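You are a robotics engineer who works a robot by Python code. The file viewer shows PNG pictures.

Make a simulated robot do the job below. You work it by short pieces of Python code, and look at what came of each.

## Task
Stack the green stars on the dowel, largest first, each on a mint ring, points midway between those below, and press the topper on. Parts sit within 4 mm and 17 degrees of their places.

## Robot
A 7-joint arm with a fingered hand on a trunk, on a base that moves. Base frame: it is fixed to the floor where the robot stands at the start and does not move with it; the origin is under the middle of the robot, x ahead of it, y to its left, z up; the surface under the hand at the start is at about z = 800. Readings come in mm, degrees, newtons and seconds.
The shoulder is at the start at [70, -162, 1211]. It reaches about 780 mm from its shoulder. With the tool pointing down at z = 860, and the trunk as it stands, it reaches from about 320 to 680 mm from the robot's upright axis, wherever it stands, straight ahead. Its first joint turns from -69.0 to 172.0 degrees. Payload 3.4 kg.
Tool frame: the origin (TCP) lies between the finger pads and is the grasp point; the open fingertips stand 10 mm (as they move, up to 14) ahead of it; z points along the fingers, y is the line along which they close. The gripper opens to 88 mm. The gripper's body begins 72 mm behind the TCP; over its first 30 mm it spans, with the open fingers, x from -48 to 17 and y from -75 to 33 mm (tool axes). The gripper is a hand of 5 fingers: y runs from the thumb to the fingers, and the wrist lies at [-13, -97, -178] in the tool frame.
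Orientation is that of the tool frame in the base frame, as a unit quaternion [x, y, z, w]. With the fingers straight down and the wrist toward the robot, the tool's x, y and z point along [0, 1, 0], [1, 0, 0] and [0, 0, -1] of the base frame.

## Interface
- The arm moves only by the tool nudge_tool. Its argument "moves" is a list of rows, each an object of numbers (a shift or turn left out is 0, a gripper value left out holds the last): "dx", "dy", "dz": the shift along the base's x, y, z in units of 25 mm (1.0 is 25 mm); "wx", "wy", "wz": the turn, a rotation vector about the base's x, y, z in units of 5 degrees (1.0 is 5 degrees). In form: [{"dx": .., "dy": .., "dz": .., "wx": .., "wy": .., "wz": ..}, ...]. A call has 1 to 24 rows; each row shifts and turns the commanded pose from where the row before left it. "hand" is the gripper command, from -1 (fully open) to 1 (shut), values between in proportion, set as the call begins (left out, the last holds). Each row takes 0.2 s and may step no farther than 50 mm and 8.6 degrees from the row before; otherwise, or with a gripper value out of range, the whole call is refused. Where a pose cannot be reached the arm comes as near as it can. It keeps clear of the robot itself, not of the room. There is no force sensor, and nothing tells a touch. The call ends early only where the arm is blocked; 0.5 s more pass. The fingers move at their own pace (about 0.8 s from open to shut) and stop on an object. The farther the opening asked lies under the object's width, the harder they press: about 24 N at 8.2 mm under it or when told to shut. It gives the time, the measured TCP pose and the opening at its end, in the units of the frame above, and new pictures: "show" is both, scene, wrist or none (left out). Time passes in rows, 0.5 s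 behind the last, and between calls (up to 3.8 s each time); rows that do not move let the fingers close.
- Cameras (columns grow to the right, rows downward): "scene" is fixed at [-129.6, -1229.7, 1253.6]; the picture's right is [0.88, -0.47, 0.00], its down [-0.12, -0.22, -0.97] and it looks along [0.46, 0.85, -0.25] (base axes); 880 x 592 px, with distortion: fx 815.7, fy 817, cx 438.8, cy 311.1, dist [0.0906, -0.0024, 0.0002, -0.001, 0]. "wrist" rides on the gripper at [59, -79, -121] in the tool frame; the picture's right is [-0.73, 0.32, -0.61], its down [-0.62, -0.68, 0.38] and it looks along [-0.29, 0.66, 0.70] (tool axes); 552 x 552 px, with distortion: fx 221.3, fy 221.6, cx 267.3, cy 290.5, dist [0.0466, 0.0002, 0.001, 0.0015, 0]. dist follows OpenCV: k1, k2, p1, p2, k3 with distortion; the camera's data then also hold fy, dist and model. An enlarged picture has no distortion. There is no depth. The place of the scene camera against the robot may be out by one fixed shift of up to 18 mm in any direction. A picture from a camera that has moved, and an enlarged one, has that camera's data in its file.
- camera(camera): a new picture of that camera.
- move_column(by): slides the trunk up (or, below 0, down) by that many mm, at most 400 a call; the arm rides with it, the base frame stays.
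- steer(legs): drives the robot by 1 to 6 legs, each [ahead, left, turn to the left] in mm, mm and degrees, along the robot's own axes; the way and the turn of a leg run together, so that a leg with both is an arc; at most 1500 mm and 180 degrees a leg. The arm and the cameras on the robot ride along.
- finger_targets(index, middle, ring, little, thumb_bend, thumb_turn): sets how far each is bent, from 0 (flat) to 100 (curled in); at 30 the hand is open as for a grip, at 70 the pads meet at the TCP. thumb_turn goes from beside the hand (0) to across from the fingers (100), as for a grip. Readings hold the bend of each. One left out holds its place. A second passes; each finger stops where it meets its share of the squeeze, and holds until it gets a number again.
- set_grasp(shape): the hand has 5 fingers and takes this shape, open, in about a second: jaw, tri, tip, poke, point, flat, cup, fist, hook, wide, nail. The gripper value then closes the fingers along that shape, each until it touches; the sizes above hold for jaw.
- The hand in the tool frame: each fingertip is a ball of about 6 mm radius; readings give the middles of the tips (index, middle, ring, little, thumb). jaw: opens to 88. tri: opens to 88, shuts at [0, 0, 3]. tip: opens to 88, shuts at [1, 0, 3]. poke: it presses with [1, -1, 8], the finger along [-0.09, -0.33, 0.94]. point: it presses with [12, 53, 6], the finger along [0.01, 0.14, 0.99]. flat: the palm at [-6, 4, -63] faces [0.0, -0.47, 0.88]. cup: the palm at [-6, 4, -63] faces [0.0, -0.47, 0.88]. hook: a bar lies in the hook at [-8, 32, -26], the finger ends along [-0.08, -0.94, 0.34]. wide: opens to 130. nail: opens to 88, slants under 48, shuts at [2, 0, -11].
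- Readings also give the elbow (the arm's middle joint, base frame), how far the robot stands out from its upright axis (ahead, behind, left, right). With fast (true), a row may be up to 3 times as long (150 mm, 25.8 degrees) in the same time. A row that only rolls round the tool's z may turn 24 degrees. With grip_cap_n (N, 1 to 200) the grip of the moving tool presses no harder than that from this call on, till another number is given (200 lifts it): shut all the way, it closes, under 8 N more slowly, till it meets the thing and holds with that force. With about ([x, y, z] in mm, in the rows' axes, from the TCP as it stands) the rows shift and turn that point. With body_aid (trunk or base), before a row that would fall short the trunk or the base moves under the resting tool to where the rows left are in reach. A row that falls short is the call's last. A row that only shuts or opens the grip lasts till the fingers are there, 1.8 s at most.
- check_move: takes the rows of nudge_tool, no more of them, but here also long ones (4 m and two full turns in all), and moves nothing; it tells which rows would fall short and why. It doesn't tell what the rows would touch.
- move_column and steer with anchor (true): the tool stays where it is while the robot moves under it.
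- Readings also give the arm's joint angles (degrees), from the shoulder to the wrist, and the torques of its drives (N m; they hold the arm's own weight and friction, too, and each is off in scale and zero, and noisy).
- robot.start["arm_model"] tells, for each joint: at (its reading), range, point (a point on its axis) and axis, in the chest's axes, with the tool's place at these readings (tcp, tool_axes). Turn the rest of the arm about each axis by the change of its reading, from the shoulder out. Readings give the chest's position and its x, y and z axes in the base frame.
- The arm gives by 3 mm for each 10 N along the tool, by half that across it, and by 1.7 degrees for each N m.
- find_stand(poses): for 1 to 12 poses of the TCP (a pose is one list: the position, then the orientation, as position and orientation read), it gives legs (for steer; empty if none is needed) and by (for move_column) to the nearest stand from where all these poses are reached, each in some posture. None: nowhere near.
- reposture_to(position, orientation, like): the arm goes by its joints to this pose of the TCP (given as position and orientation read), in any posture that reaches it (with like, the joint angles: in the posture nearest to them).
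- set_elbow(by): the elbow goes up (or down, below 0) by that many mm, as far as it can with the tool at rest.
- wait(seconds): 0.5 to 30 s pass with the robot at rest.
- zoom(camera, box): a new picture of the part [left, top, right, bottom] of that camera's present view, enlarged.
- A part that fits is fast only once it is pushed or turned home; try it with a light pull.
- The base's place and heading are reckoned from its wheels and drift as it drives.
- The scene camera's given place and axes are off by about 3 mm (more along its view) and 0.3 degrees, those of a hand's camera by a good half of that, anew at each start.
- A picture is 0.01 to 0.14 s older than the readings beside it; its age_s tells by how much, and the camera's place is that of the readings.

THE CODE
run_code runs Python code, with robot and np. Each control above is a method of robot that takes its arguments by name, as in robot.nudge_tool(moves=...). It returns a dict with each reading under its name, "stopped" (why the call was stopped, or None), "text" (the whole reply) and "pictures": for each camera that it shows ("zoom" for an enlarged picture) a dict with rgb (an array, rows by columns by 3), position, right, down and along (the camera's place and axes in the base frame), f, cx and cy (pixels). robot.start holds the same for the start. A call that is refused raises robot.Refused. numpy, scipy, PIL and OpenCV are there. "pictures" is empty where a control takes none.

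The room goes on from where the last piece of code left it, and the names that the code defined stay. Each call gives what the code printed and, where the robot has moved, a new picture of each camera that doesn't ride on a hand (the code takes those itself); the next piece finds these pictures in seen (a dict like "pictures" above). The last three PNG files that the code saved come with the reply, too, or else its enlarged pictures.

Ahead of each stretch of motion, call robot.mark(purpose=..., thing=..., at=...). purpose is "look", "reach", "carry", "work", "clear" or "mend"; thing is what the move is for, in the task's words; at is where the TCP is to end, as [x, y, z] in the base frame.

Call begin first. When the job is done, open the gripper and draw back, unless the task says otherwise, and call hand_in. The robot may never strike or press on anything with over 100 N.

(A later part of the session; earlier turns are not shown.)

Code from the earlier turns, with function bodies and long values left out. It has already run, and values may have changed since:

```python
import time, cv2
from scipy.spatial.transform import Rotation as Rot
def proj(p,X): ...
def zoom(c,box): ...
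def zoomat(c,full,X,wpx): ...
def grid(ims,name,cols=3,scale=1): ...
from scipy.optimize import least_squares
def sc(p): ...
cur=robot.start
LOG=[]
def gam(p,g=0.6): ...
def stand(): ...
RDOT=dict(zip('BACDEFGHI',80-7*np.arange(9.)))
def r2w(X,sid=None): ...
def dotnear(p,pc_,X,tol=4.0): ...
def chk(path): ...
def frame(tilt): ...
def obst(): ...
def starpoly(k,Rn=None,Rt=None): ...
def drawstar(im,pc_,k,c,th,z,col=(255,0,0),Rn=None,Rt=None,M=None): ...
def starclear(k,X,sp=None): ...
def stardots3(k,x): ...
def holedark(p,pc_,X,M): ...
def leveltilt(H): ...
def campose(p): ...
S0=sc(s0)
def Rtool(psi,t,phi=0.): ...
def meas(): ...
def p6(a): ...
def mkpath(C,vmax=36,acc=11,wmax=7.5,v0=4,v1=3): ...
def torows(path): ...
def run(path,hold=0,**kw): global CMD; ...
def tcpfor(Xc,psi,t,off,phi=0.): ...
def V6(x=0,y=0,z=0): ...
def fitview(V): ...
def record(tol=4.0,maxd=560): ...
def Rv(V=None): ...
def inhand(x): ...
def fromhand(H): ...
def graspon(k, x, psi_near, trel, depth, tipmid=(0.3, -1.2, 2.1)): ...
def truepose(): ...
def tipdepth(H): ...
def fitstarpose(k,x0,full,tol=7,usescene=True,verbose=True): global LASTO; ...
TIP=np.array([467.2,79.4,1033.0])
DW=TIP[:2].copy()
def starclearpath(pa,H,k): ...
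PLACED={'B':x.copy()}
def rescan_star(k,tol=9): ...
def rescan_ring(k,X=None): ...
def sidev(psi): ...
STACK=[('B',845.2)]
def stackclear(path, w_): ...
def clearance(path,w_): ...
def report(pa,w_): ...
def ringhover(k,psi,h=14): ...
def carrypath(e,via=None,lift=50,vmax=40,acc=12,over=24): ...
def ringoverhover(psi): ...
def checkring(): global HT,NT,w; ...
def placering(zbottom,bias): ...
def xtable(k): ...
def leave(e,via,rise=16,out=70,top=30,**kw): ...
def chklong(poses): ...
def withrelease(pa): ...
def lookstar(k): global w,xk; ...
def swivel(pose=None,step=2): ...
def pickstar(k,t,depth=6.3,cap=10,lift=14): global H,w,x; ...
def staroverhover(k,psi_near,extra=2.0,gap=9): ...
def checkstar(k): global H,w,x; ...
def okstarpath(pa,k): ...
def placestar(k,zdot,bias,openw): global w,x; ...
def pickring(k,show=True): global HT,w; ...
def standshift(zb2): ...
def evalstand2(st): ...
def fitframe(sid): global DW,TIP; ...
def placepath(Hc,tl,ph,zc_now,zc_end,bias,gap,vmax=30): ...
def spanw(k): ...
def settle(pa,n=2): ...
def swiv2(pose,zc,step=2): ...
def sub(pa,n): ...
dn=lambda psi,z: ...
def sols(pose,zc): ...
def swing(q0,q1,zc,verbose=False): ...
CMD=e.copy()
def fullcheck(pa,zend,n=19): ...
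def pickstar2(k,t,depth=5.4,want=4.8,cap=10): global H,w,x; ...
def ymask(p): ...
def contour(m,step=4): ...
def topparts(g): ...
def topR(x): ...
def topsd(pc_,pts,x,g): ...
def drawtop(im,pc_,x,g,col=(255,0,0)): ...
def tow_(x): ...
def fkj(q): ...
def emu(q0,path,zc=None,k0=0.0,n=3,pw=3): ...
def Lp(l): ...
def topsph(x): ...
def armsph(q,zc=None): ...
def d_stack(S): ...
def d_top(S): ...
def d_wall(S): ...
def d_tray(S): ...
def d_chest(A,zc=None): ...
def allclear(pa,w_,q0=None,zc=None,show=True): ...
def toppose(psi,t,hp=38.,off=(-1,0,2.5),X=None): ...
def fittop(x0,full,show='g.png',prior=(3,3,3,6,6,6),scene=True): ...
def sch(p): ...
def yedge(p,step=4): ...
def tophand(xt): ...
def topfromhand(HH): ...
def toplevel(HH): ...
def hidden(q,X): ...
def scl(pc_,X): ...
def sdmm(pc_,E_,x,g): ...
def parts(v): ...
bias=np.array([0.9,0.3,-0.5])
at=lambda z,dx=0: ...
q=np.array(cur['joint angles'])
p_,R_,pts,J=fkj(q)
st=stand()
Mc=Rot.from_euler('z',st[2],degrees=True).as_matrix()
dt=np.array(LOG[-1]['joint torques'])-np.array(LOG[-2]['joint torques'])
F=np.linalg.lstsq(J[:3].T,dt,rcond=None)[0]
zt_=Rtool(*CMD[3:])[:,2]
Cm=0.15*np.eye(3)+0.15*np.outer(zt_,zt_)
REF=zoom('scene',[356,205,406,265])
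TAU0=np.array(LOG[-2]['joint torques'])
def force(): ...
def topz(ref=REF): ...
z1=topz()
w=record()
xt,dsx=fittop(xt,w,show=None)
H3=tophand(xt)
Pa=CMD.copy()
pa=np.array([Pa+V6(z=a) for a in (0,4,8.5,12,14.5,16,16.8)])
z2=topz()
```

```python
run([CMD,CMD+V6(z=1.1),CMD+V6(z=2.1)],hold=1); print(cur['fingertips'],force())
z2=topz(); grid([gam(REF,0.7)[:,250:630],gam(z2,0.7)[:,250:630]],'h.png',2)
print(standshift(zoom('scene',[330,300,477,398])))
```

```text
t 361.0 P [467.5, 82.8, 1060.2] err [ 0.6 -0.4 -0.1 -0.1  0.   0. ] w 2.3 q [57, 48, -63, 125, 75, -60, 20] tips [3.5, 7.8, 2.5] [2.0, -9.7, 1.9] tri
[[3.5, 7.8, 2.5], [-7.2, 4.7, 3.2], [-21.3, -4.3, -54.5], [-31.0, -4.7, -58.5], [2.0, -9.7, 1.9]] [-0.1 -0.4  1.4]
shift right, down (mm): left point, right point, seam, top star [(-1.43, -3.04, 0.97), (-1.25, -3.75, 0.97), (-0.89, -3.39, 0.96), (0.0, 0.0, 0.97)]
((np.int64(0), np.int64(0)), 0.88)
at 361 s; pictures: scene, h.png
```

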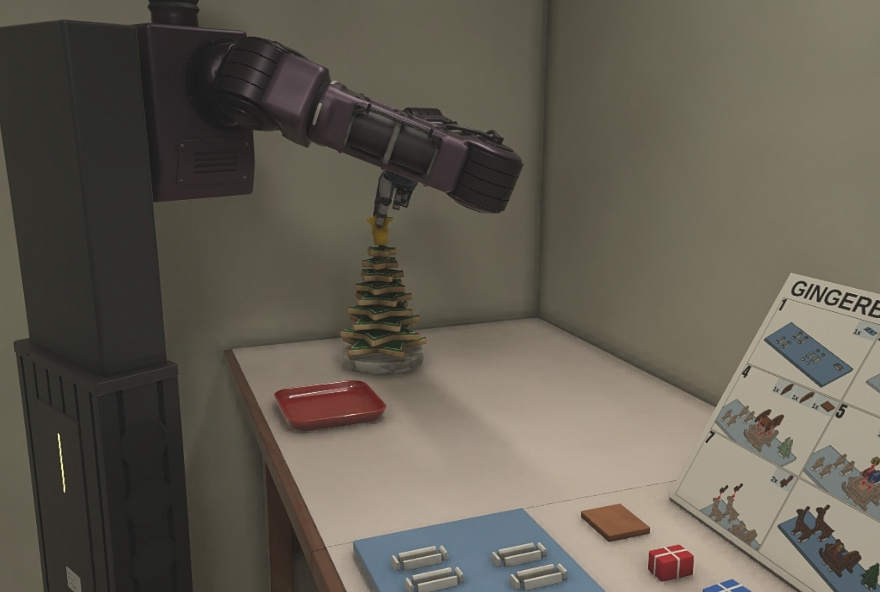

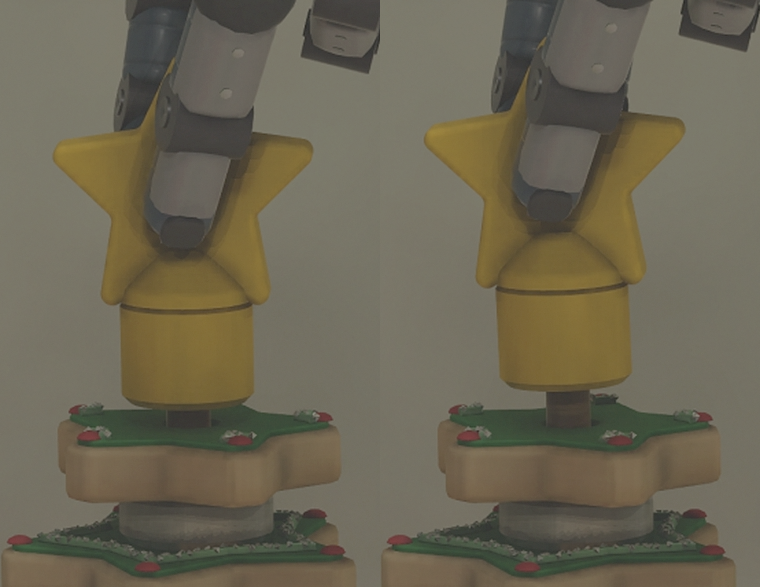

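```python
w=record(); xt,dsx=fittop(xt+[-1,0.4,3.4,0,0,0],w,show=None); H4=tophand(xt); tl,ph=toplevel(H4); print(H4[0].round(2),tl,ph)
bias=np.array([0.6,0.2,-0.3])
at=lambda z:np.r_[tcpfor([*DW,z],72,tl,H4[0],ph)-bias,72,tl,ph]
A=at(1039); print((A-CMD).round(2))
robot.mark(purpose='work',thing='topper',at=[float(a) for a in A[:3]])
pa=np.array([CMD+(A-CMD)*a for a in (0,0.15,0.42,0.72,0.93,1)]); assert chk(pa).startswith('every')
run(pa)
w=record(); xt,dsx=fittop(topfromhand(H4),w); H4=tophand(xt); print(H4[0].round(2),toplevel(H4).round(2),'mouth off tip',(xt[:3]-TIP).round(2),force())
```

```text
view 115 dots 0 true-cmd [ 0.06 -0.07 -0.19]
topper [ 466.54   81.06 1021.18   -0.9    -1.25   60.7 ] scene sees it shifted by [ -6.03 -12.7    1.81] points 217 222
[-10.41  -5.05  37.23] 16.695367889478327 -4.811320790870512
[ 0.59  0.13 17.94  0.    1.48 -0.45]
t 362.3 P [467.3, 82.4, 1077.3] err [-0.2 -0.9 -0.9 -0.4 -0.2  0.1] w 2.2 q [59, 48, -62, 125, 78, -60, 20] tips [3.5, 7.8, 2.5] [2.0, -9.7, 1.9] tri
view 116 dots 0 true-cmd [ 0.78  0.13 -1.29]
topper [ 465.8    81.52 1038.17   -0.59    1.37   58.92] scene sees it shifted by [-0.21 -0.06 -0.58] points 222 155
[-9.36 -5.75 37.32] [15.51 -5.64] mouth off tip [-1.03 -0.54  5.17] [ 0.4 -0.5  2.2]
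at 362 s; pictures: scene, g.png
```

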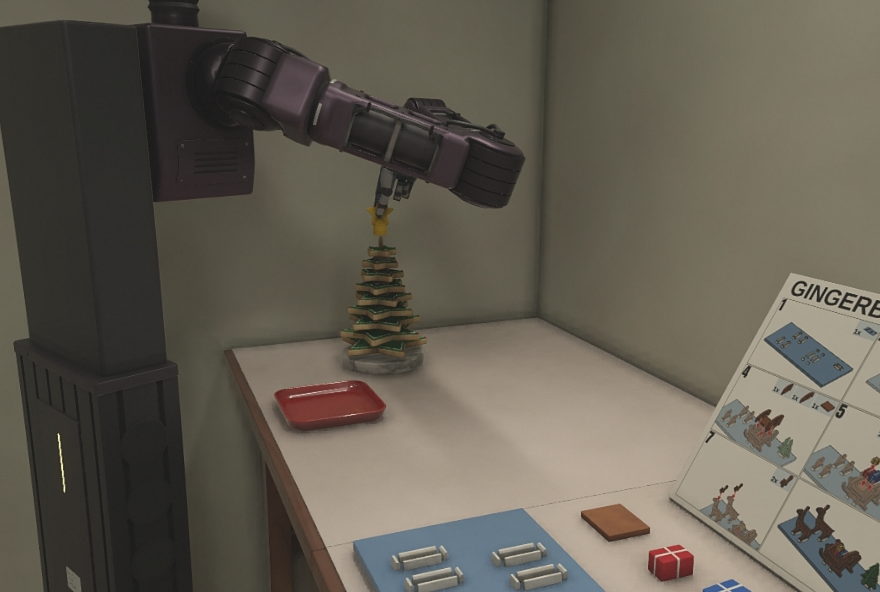

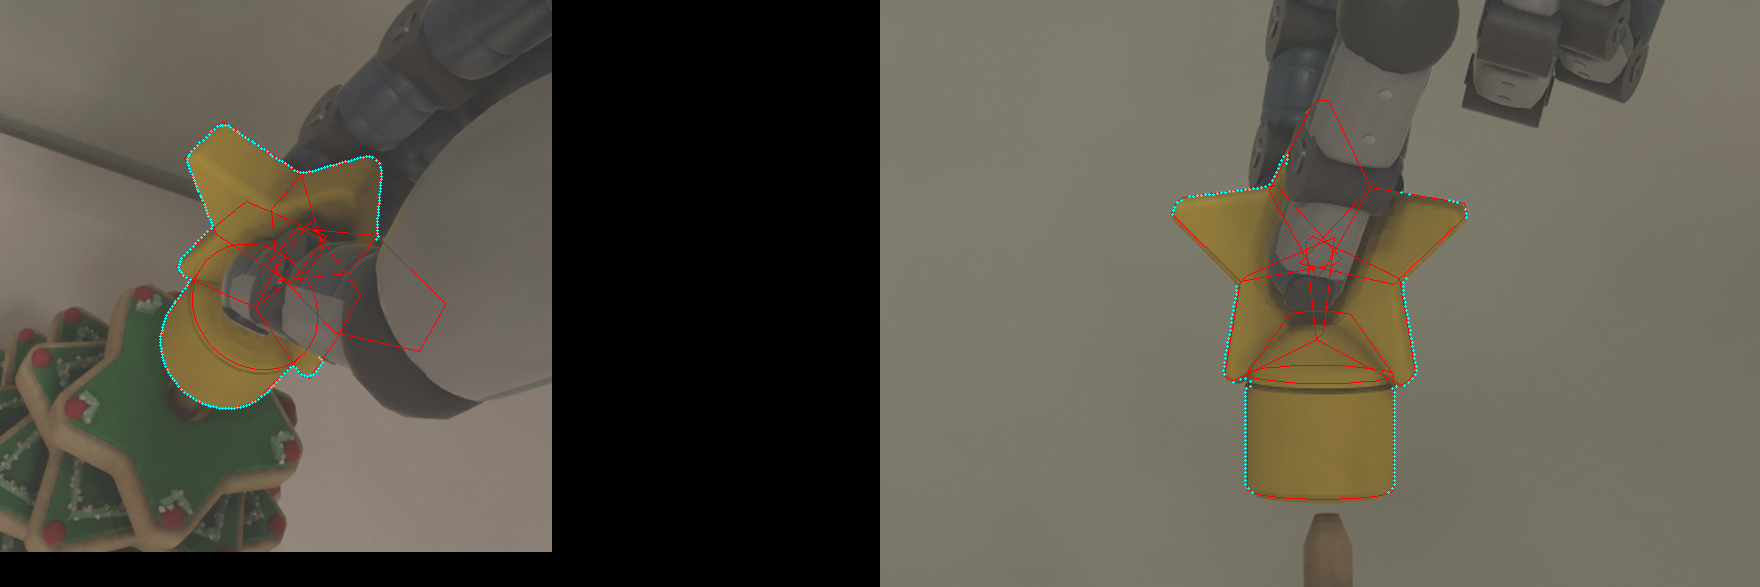

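```python
zfree=zoom('scene',[356,205,406,265])
tl,ph=toplevel(H4); bias=np.array([0.6,0.1,-0.5])
at=lambda z:np.r_[tcpfor([*DW,z],72,tl,H4[0],ph)-bias,72,tl,ph]
pa=np.array([CMD,at(1036.5),at(1034),at(1031),at(1027.5),at(1024),at(1021.5),at(1020)]); print((pa[1]-CMD).round(2)); assert chk(pa).startswith('every')
robot.mark(purpose='work',thing='topper',at=[float(a) for a in at(1017.5)[:3]])
run(pa); print(force())
w=record(); xt,dsx=fittop(topfromhand(H4),w,show=None); H5=tophand(xt); print(H5[0].round(2),toplevel(H5).round(2),'mouth off axis',(xt[:2]-DW).round(2))
z3=topz(); grid([gam(a,0.7)[:,250:630] for a in (REF,zfree,z3)],'h.png',3)
```

```text
[ 0.27  0.17 -2.39  0.   -1.19 -0.82]
t 364.0 P [467.9, 82.9, 1058.2] err [ 0.2 -0.6 -1.1 -0.2 -0.  -0.1] w 2.2 q [56, 48, -62, 125, 74, -58, 19] tips [3.5, 7.8, 2.5] [2.0, -9.7, 1.9] tri
[-0.1  0.3 -0. ]
view 117 dots 0 true-cmd [ 0.23  0.47 -1.13]
topper [ 466.64   82.36 1019.45    0.04   -0.34   58.72] scene sees it shifted by [-0.06 -0.25 -0.28] points 221 135
[-9.44 -5.8  37.21] [15.68 -5.57] mouth off axis [-0.19  0.3 ]
shift right, down (mm): left point, right point, seam, top star [(-0.36, -1.25, 0.96), (0.0, -1.07, 0.95), (-0.36, -1.25, 0.98), (0.0, 0.0, 0.98)]
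at 364 s; pictures: scene, h.png
```

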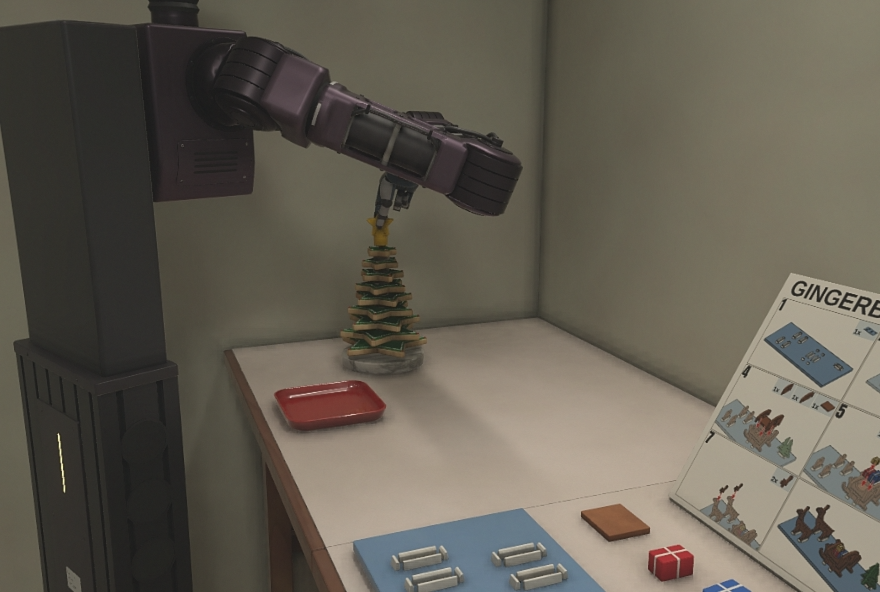

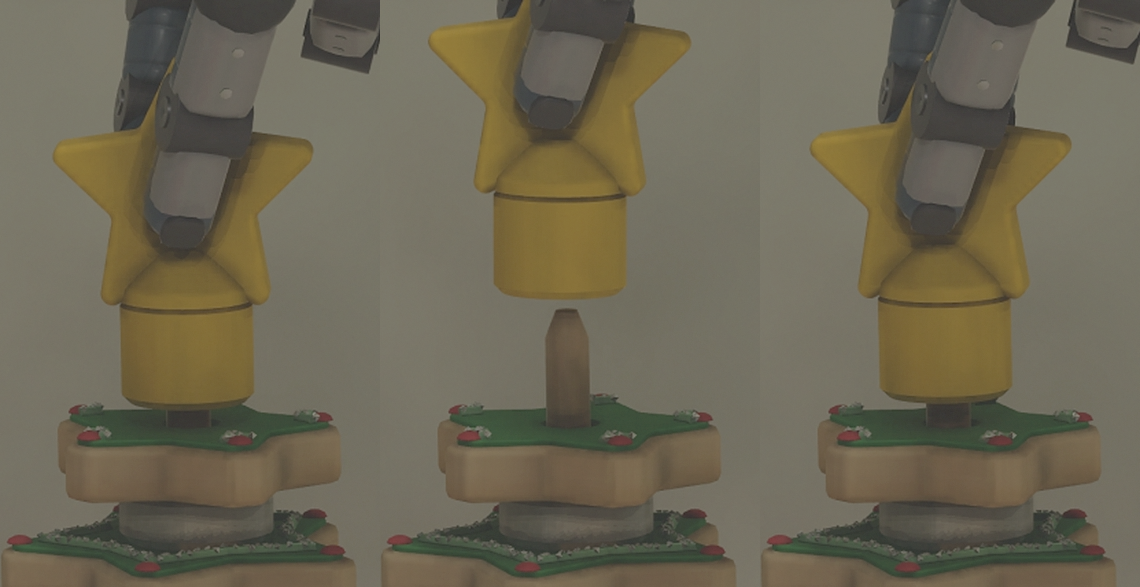

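```python
Pa=CMD.copy(); SEAT=Pa-V6(z=1.25); pa=np.array([Pa-V6(z=a) for a in (0,1.5,4,7.5,11,14,16.5,18)]); assert chk(pa).startswith('every')
run(pa,hold=1); print(cur['fingertips'],force())
z4=topz(); w=record(); xt,dsx=fittop(xt-[0,0,1.3,0,0,0],w,show=None); H6=tophand(xt); print(H6[0].round(2))
grid([gam(a,0.7)[:,250:630] for a in (REF,z3,z4)],'h.png',3); print(standshift(zoom('scene',[330,300,477,398])))
```

```text
t 365.7 P [467.6, 82.8, 1054.1] err [-0.1 -0.7 12.8 -0.2 -0.3 -1.1] w 3.0 q [55, 48, -63, 124, 74, -56, 18] tips [3.5, 7.8, 2.5] [2.9, -9.3, 1.6] tri
[[3.5, 7.8, 2.5], [-7.2, 4.7, 3.2], [-21.3, -4.3, -54.5], [-31.0, -4.7, -58.5], [2.9, -9.3, 1.6]] [ -2.    2.9 -30.8]
shift right, down (mm): left point, right point, seam, top star [(0.0, -0.18, 0.97), (0.18, 0.0, 0.97), (-0.18, 0.0, 0.99), (0.0, 0.0, 1.0)]
view 118 dots 0 true-cmd [ 0.37 -0.23 13.32]
topper [ 466.72   81.68 1018.39    0.4    -0.38   58.58] scene sees it shifted by [-0.08 -0.16 -0.29] points 224 149
[-8.57 -6.17 34.77]
((np.int64(0), np.int64(0)), 0.87)
at 366 s; pictures: scene, h.png
```

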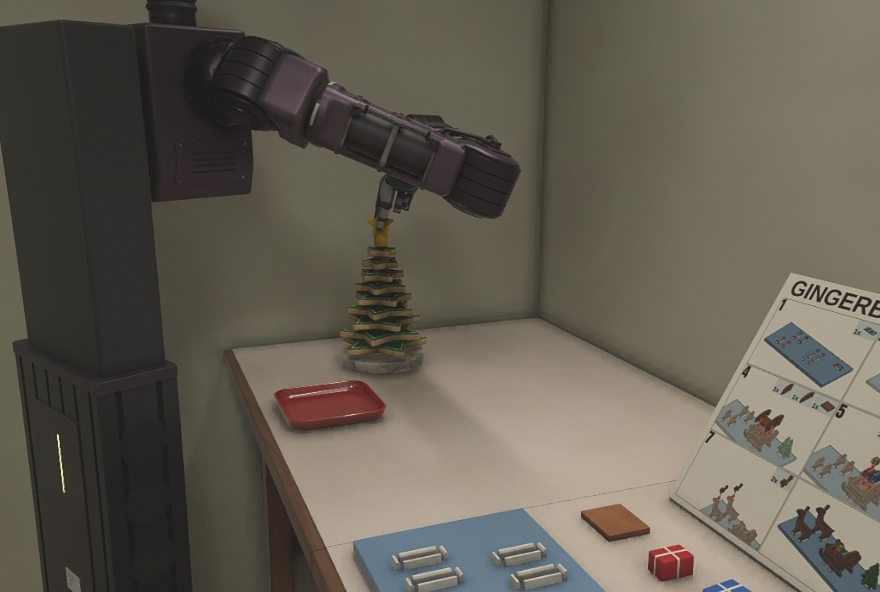

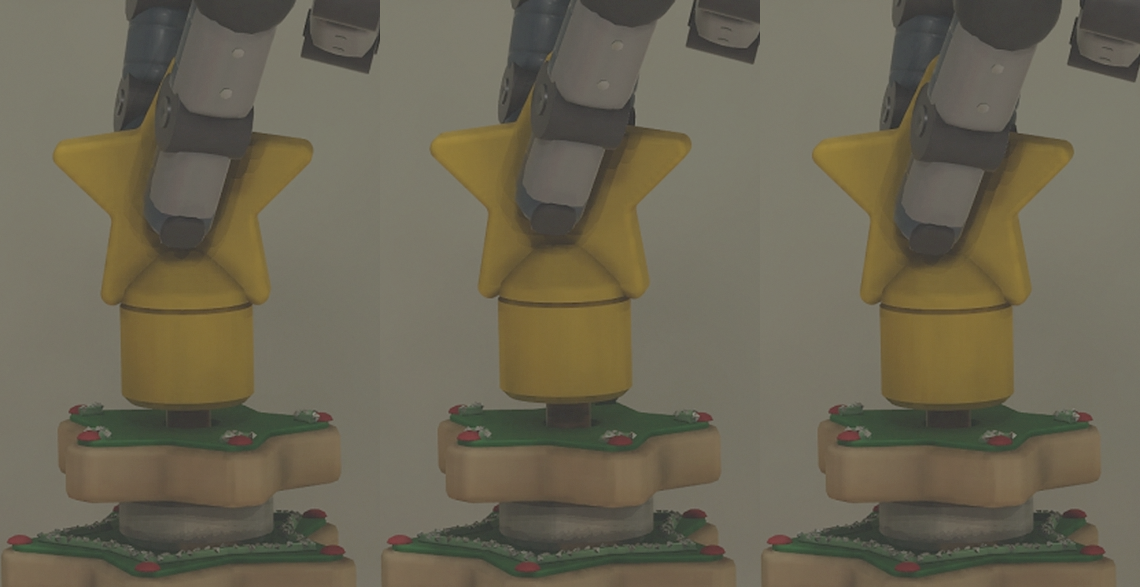

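```python
Pa=CMD.copy(); E_=SEAT-V6(z=0.8); pa=np.array([Pa+(E_-Pa)*a for a in (0,0.22,0.52,0.78,0.94,1)])
run(pa); print(force())
z5=topz(); w=record(); xt,dsx=fittop(xt,w,show=None); print(tophand(xt)[0].round(2))
robot.mark(purpose='work',thing='topper',at=[float(a) for a in (CMD[:3]+[0,0,6])])
Pa=CMD.copy(); run(np.array([Pa+V6(z=a) for a in (0,0,0,0.8,2,3.3,4.6,5.8)]),grip_cap_n=1); print(cur['fingertips'],force())
z6=topz(); w=record(); xt2,dsx=fittop(xt,w,show='g.png'); print(tophand(xt2)[0].round(2))
grid([gam(a,0.7)[:,250:630] for a in (z4,z5,z6)],'h.png',3)
```

```text
t 367.0 P [468.1, 82.9, 1057.0] err [ 0.4 -0.6 -0.3 -0.1 -0.2  0. ] w 2.6 q [56, 48, -62, 125, 74, -58, 19] tips [3.5, 7.8, 2.5] [2.9, -9.3, 1.6] tri
[-0.6  2.3  2.2]
shift right, down (mm): left point, right point, seam, top star [(0.18, -0.18, 0.97), (0.36, 0.0, 0.95), (0.0, 0.0, 0.99), (0.0, 0.0, 1.0)]
view 119 dots 0 true-cmd [ 0.38 -0.32 -0.68]
topper [ 466.79   81.65 1017.82    0.15   -0.2    58.81] scene sees it shifted by [-0.11 -0.01 -0.13] points 221 181
[-9.46 -5.71 37.25]
t 368.6 P [467.7, 83.8, 1062.1] err [-0.   0.3 -1.  -0.2 -0.  -0.1] w 3.9 q [56, 48, -62, 125, 75, -58, 19] tips [7.6, 9.0, 2.6] [0.8, -12.7, 3.0] tri
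[[7.6, 9.0, 2.6], [-7.0, 6.0, 4.3], [-21.4, -5.6, -49.5], [-30.8, -6.0, -53.5], [0.8, -12.7, 3.0]] [-0.5 -3.   5.8]
shift right, down (mm): left point, right point, seam, top star [(-0.18, 0.0, 0.93), (-0.54, 0.0, 0.97), (0.0, 0.0, 0.99), (0.0, 0.0, 1.0)]
view 120 dots 0 true-cmd [-0.34  0.54 -1.04]
topper [ 466.25   81.81 1018.65    0.5    -0.23   58.85] scene sees it shifted by [ -5.2  -12.69   1.73] points 216 152
[-11.07  -6.86  41.48]
at 369 s; pictures: scene, g.png, h.png
```

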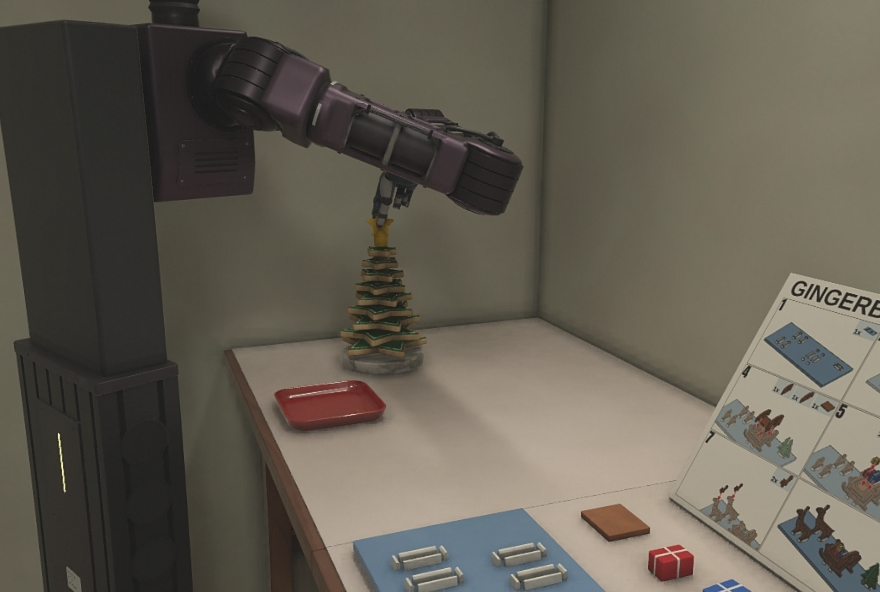

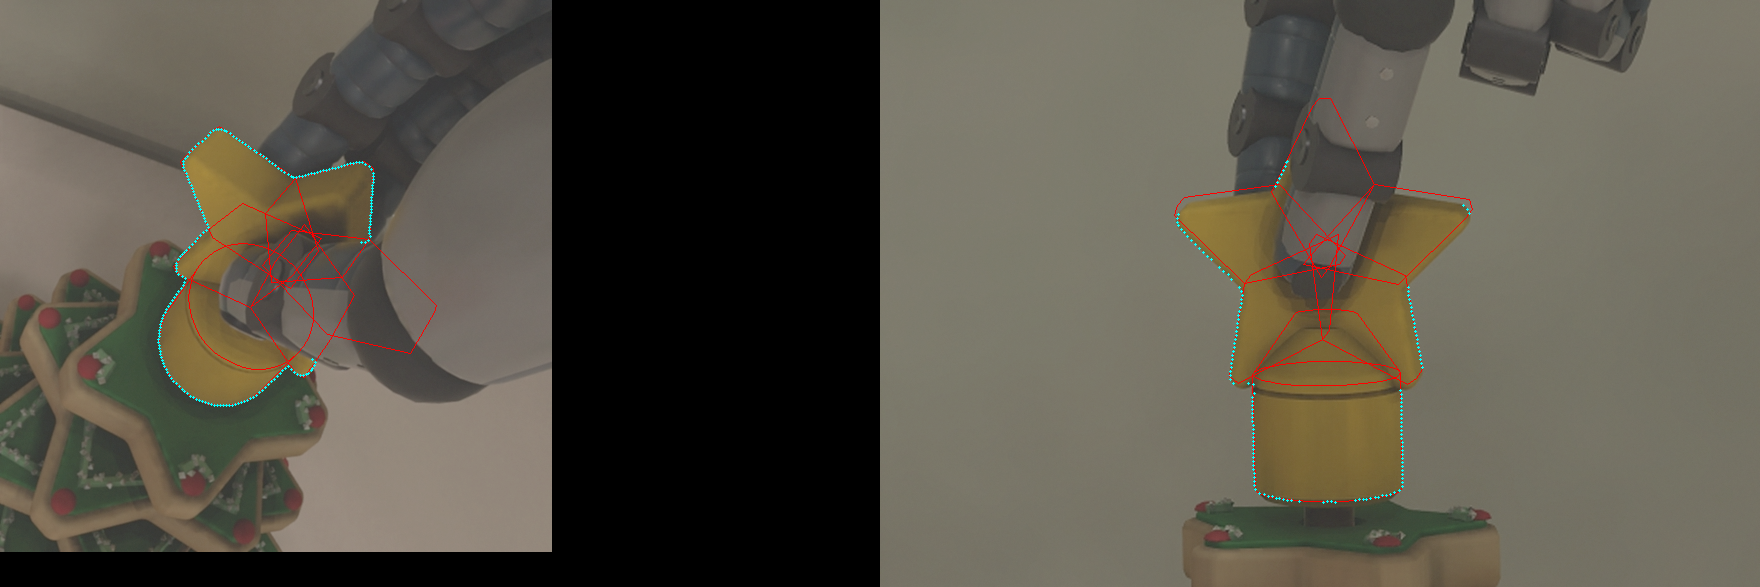

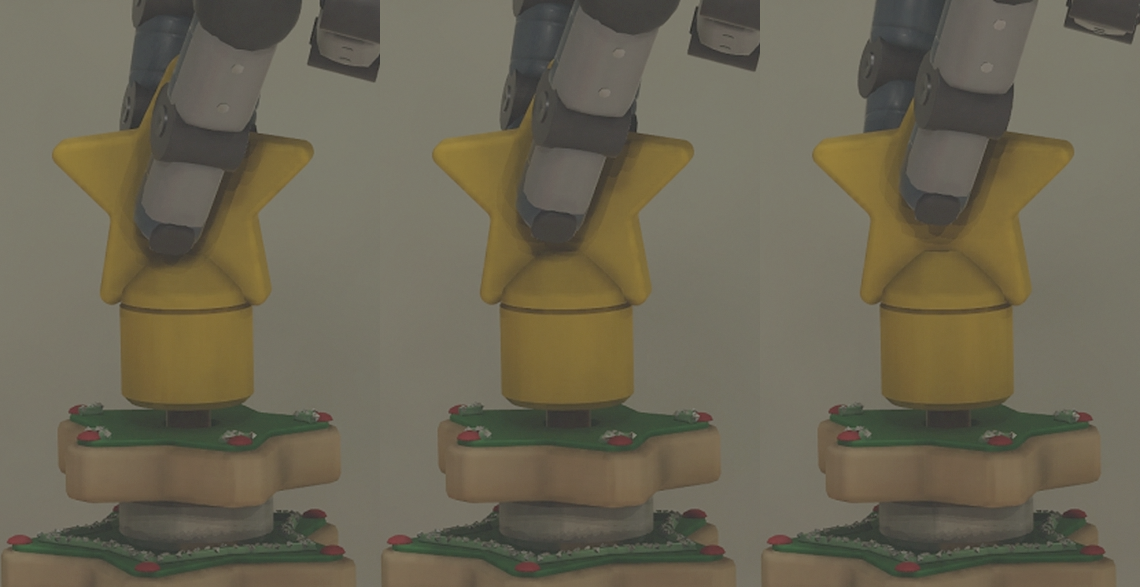

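```python
sv=sidev(CMD[3]); e=np.r_[575,-25,1120,62,18,0]
pa=settle(mkpath([CMD,CMD+V6(z=26),CMD+V6(*(sv*22+[0,0,50])),np.r_[540,35,1124,67,17,-2],e],v0=2,vmax=30,acc=9),2)
c=chk(pa); print(c,len(pa),pa[:,:3].round().astype(int).tolist()); assert c.startswith('every')
robot.mark(purpose='clear',thing='topper',at=[float(a) for a in e[:3]])
run(pa,hand=-1,grip_cap_n=200)
z7=topz(); print(standshift(zoom('scene',[330,300,477,398])))
zf=zoom('scene',[255,205,515,380]); grid([gam(zf,0.7)],'g.png',1,scale=1.5)
grid([gam(a,0.7)[:,250:630] for a in (z6,z7)],'h.png',2)
```

```text
every row is in reach 13 [[468, 84, 1063], [468, 84, 1063], [468, 84, 1063], [468, 83, 1069], [471, 82, 1083], [482, 77, 1101], [504, 63, 1113], [525, 44, 1119], [543, 23, 1121], [557, 4, 1121], [566, -10, 1121], [572, -20, 1120], [575, -25, 1120]]
t 376.2 P [573.4, -26.2, 1118.4] err [-1.6 -1.2 -1.6 -0.1  0.1 -0.2] w 82.9 q [65, 60, -56, 106, 99, -68, 2] tips [7.2, 48.9, 1.9] [1.3, -49.6, 0.8] tri
shift right, down (mm): left point, right point, seam, top star [(0.0, -0.18, 0.73), (0.89, -1.07, 0.48), (0.0, -0.18, 0.78), (0.0, -0.18, 0.92)]
((np.int64(0), np.int64(0)), 0.95)
at 376 s; pictures: scene, g.png, h.png
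```

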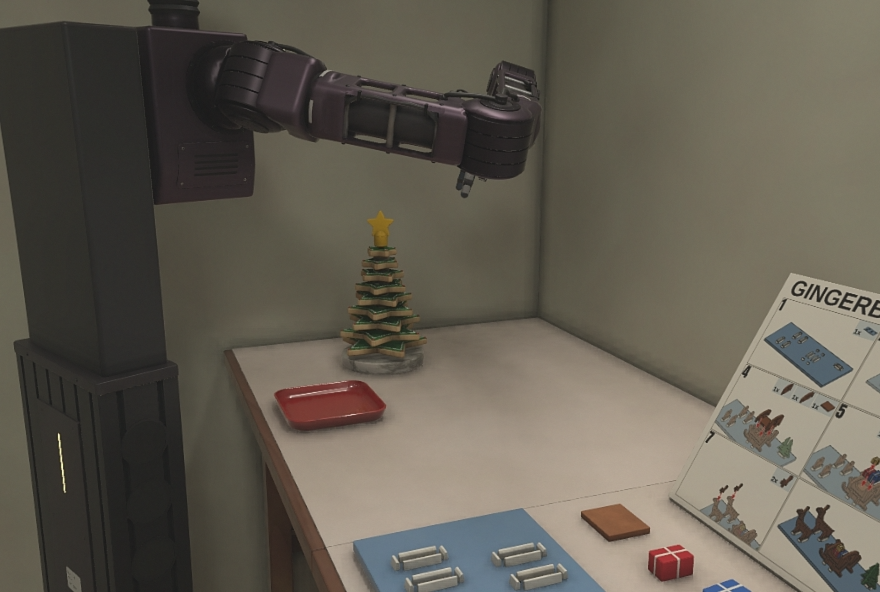

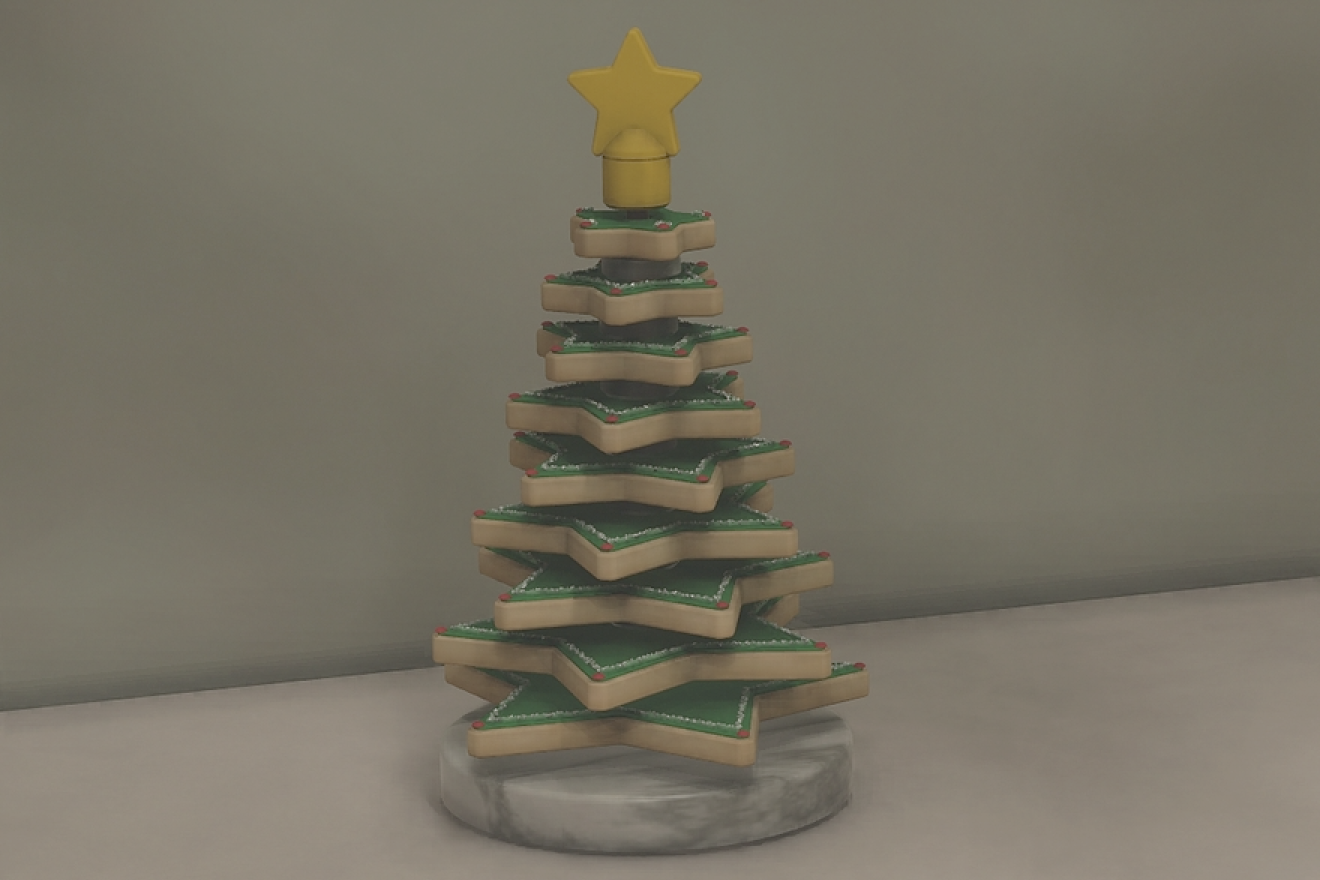

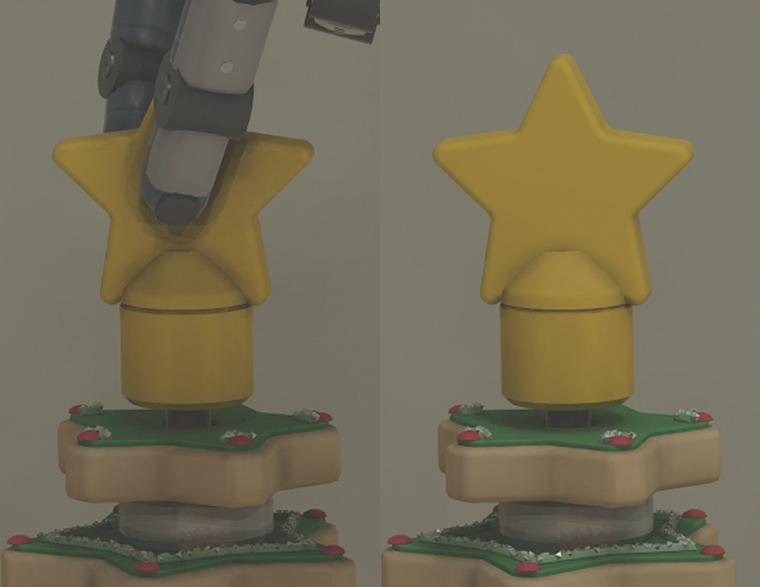

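```python
res_=[]
for k,z in STACK:
    x=PLACED[k]; A_=np.radians(x[5]+72*np.arange(5)); D=np.c_[x[0]+RDOT[k]*np.cos(A_),x[1]+RDOT[k]*np.sin(A_),np.full(5,z)]; obs=[]
    for j in range(5):
        p=zoomat('scene',S0,r2w(D[j]),74); uv=dotnear(p,sc(p),r2w(D[j]),4)
        if uv is not None: obs.append((sc(p),np.array(uv),j))
    def f(v):
        A_=np.radians(v[3]+72*np.arange(5)); D=np.c_[v[0]+RDOT[k]*np.cos(A_),v[1]+RDOT[k]*np.sin(A_),np.full(5,v[2])]
        return np.concatenate([(proj(pc_,r2w(D[j]))-uv)/6.6 for pc_,uv,j in obs]+[(v[:2]-DW)*0.2])
    o=least_squares(f,[x[0],x[1],z,x[5]],loss='soft_l1',f_scale=0.3); res_.append((k,len(obs),round(RDOT[k],1),round(o.x[2],1),round(o.x[3]%72,1)))
for a,b in zip([None]+res_[:-1],res_): print(b,'' if a is None else ('turn',round((b[4]-a[4])%72,1),'pitch',round(b[3]-a[3],1)))
now=robot.camera(camera='scene')['pictures']['scene']; w=robot.camera(camera='wrist')['pictures']['wrist']
grid([robot.start['pictures']['scene'],now],'g.png',2); grid([gam(w,0.7)],'h.png',1,scale=1.4)
grid([gam(zoom('scene',[300,290,470,400]),0.6)],'i.png',1)
```

```text
('B', 3, np.float64(79.4), np.float64(843.9), np.float64(55.0)) 
('A', 3, np.float64(72.5), np.float64(865.2), np.float64(17.5)) ('turn', np.float64(34.5), 'pitch', np.float64(21.3))
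('C', 3, np.float64(65.5), np.float64(886.9), np.float64(53.8)) ('turn', np.float64(36.3), 'pitch', np.float64(21.7))
('D', 3, np.float64(58.6), np.float64(907.8), np.float64(17.5)) ('turn', np.float64(35.7), 'pitch', np.float64(20.9))
('E', 4, np.float64(51.6), np.float64(929.2), np.float64(53.6)) ('turn', np.float64(36.1), 'pitch', np.float64(21.4))
('F', 4, np.float64(44.7), np.float64(949.8), np.float64(17.0)) ('turn', np.float64(35.4), 'pitch', np.float64(20.6))
('G', 4, np.float64(37.7), np.float64(971.1), np.float64(53.5)) ('turn', np.float64(36.5), 'pitch', np.float64(21.3))
('H', 4, np.float64(30.8), np.float64(992.0), np.float64(15.9)) ('turn', np.float64(34.4), 'pitch', np.float64(20.9))
('I', 3, np.float64(24.1), np.float64(1013.2), np.float64(50.9)) ('turn', np.float64(35.0), 'pitch', np.float64(21.2))
at 376 s; pictures: g.png, h.png, i.png
```

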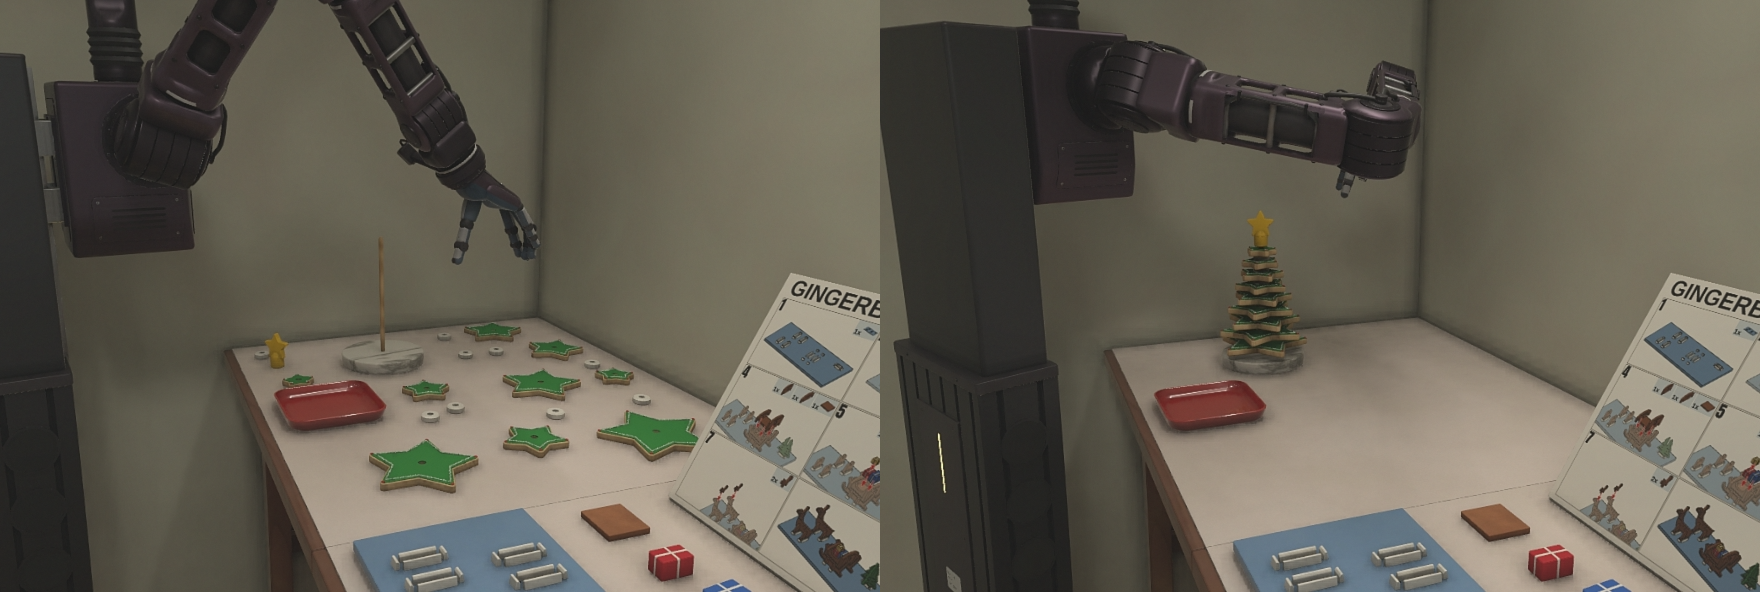

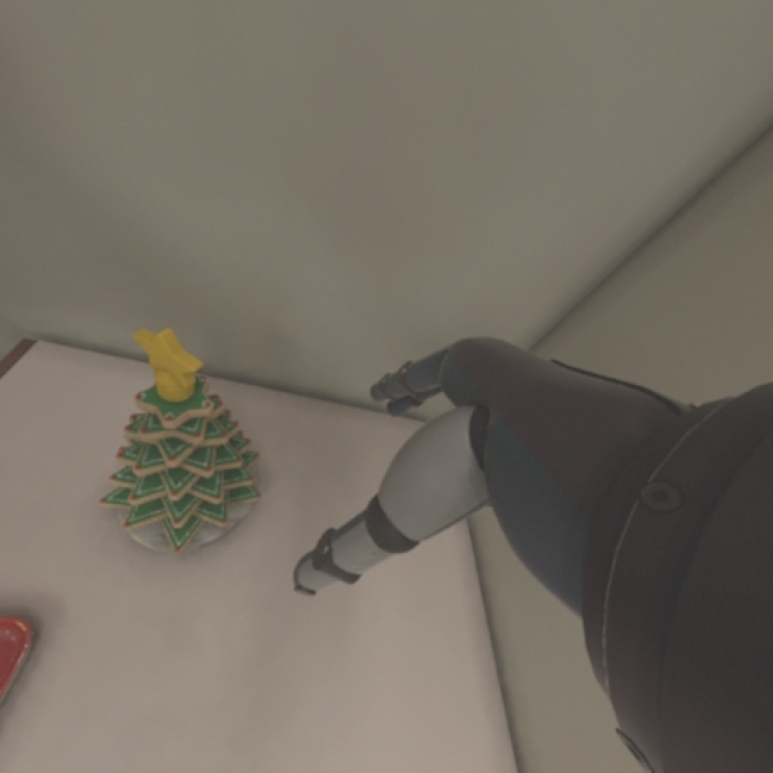

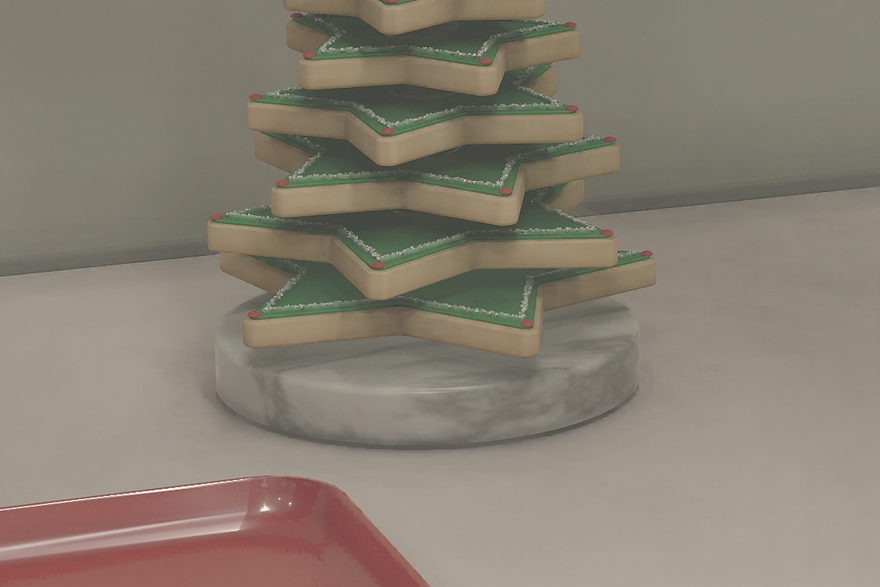

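Request:
hand_in()

```text
Handed in.
```

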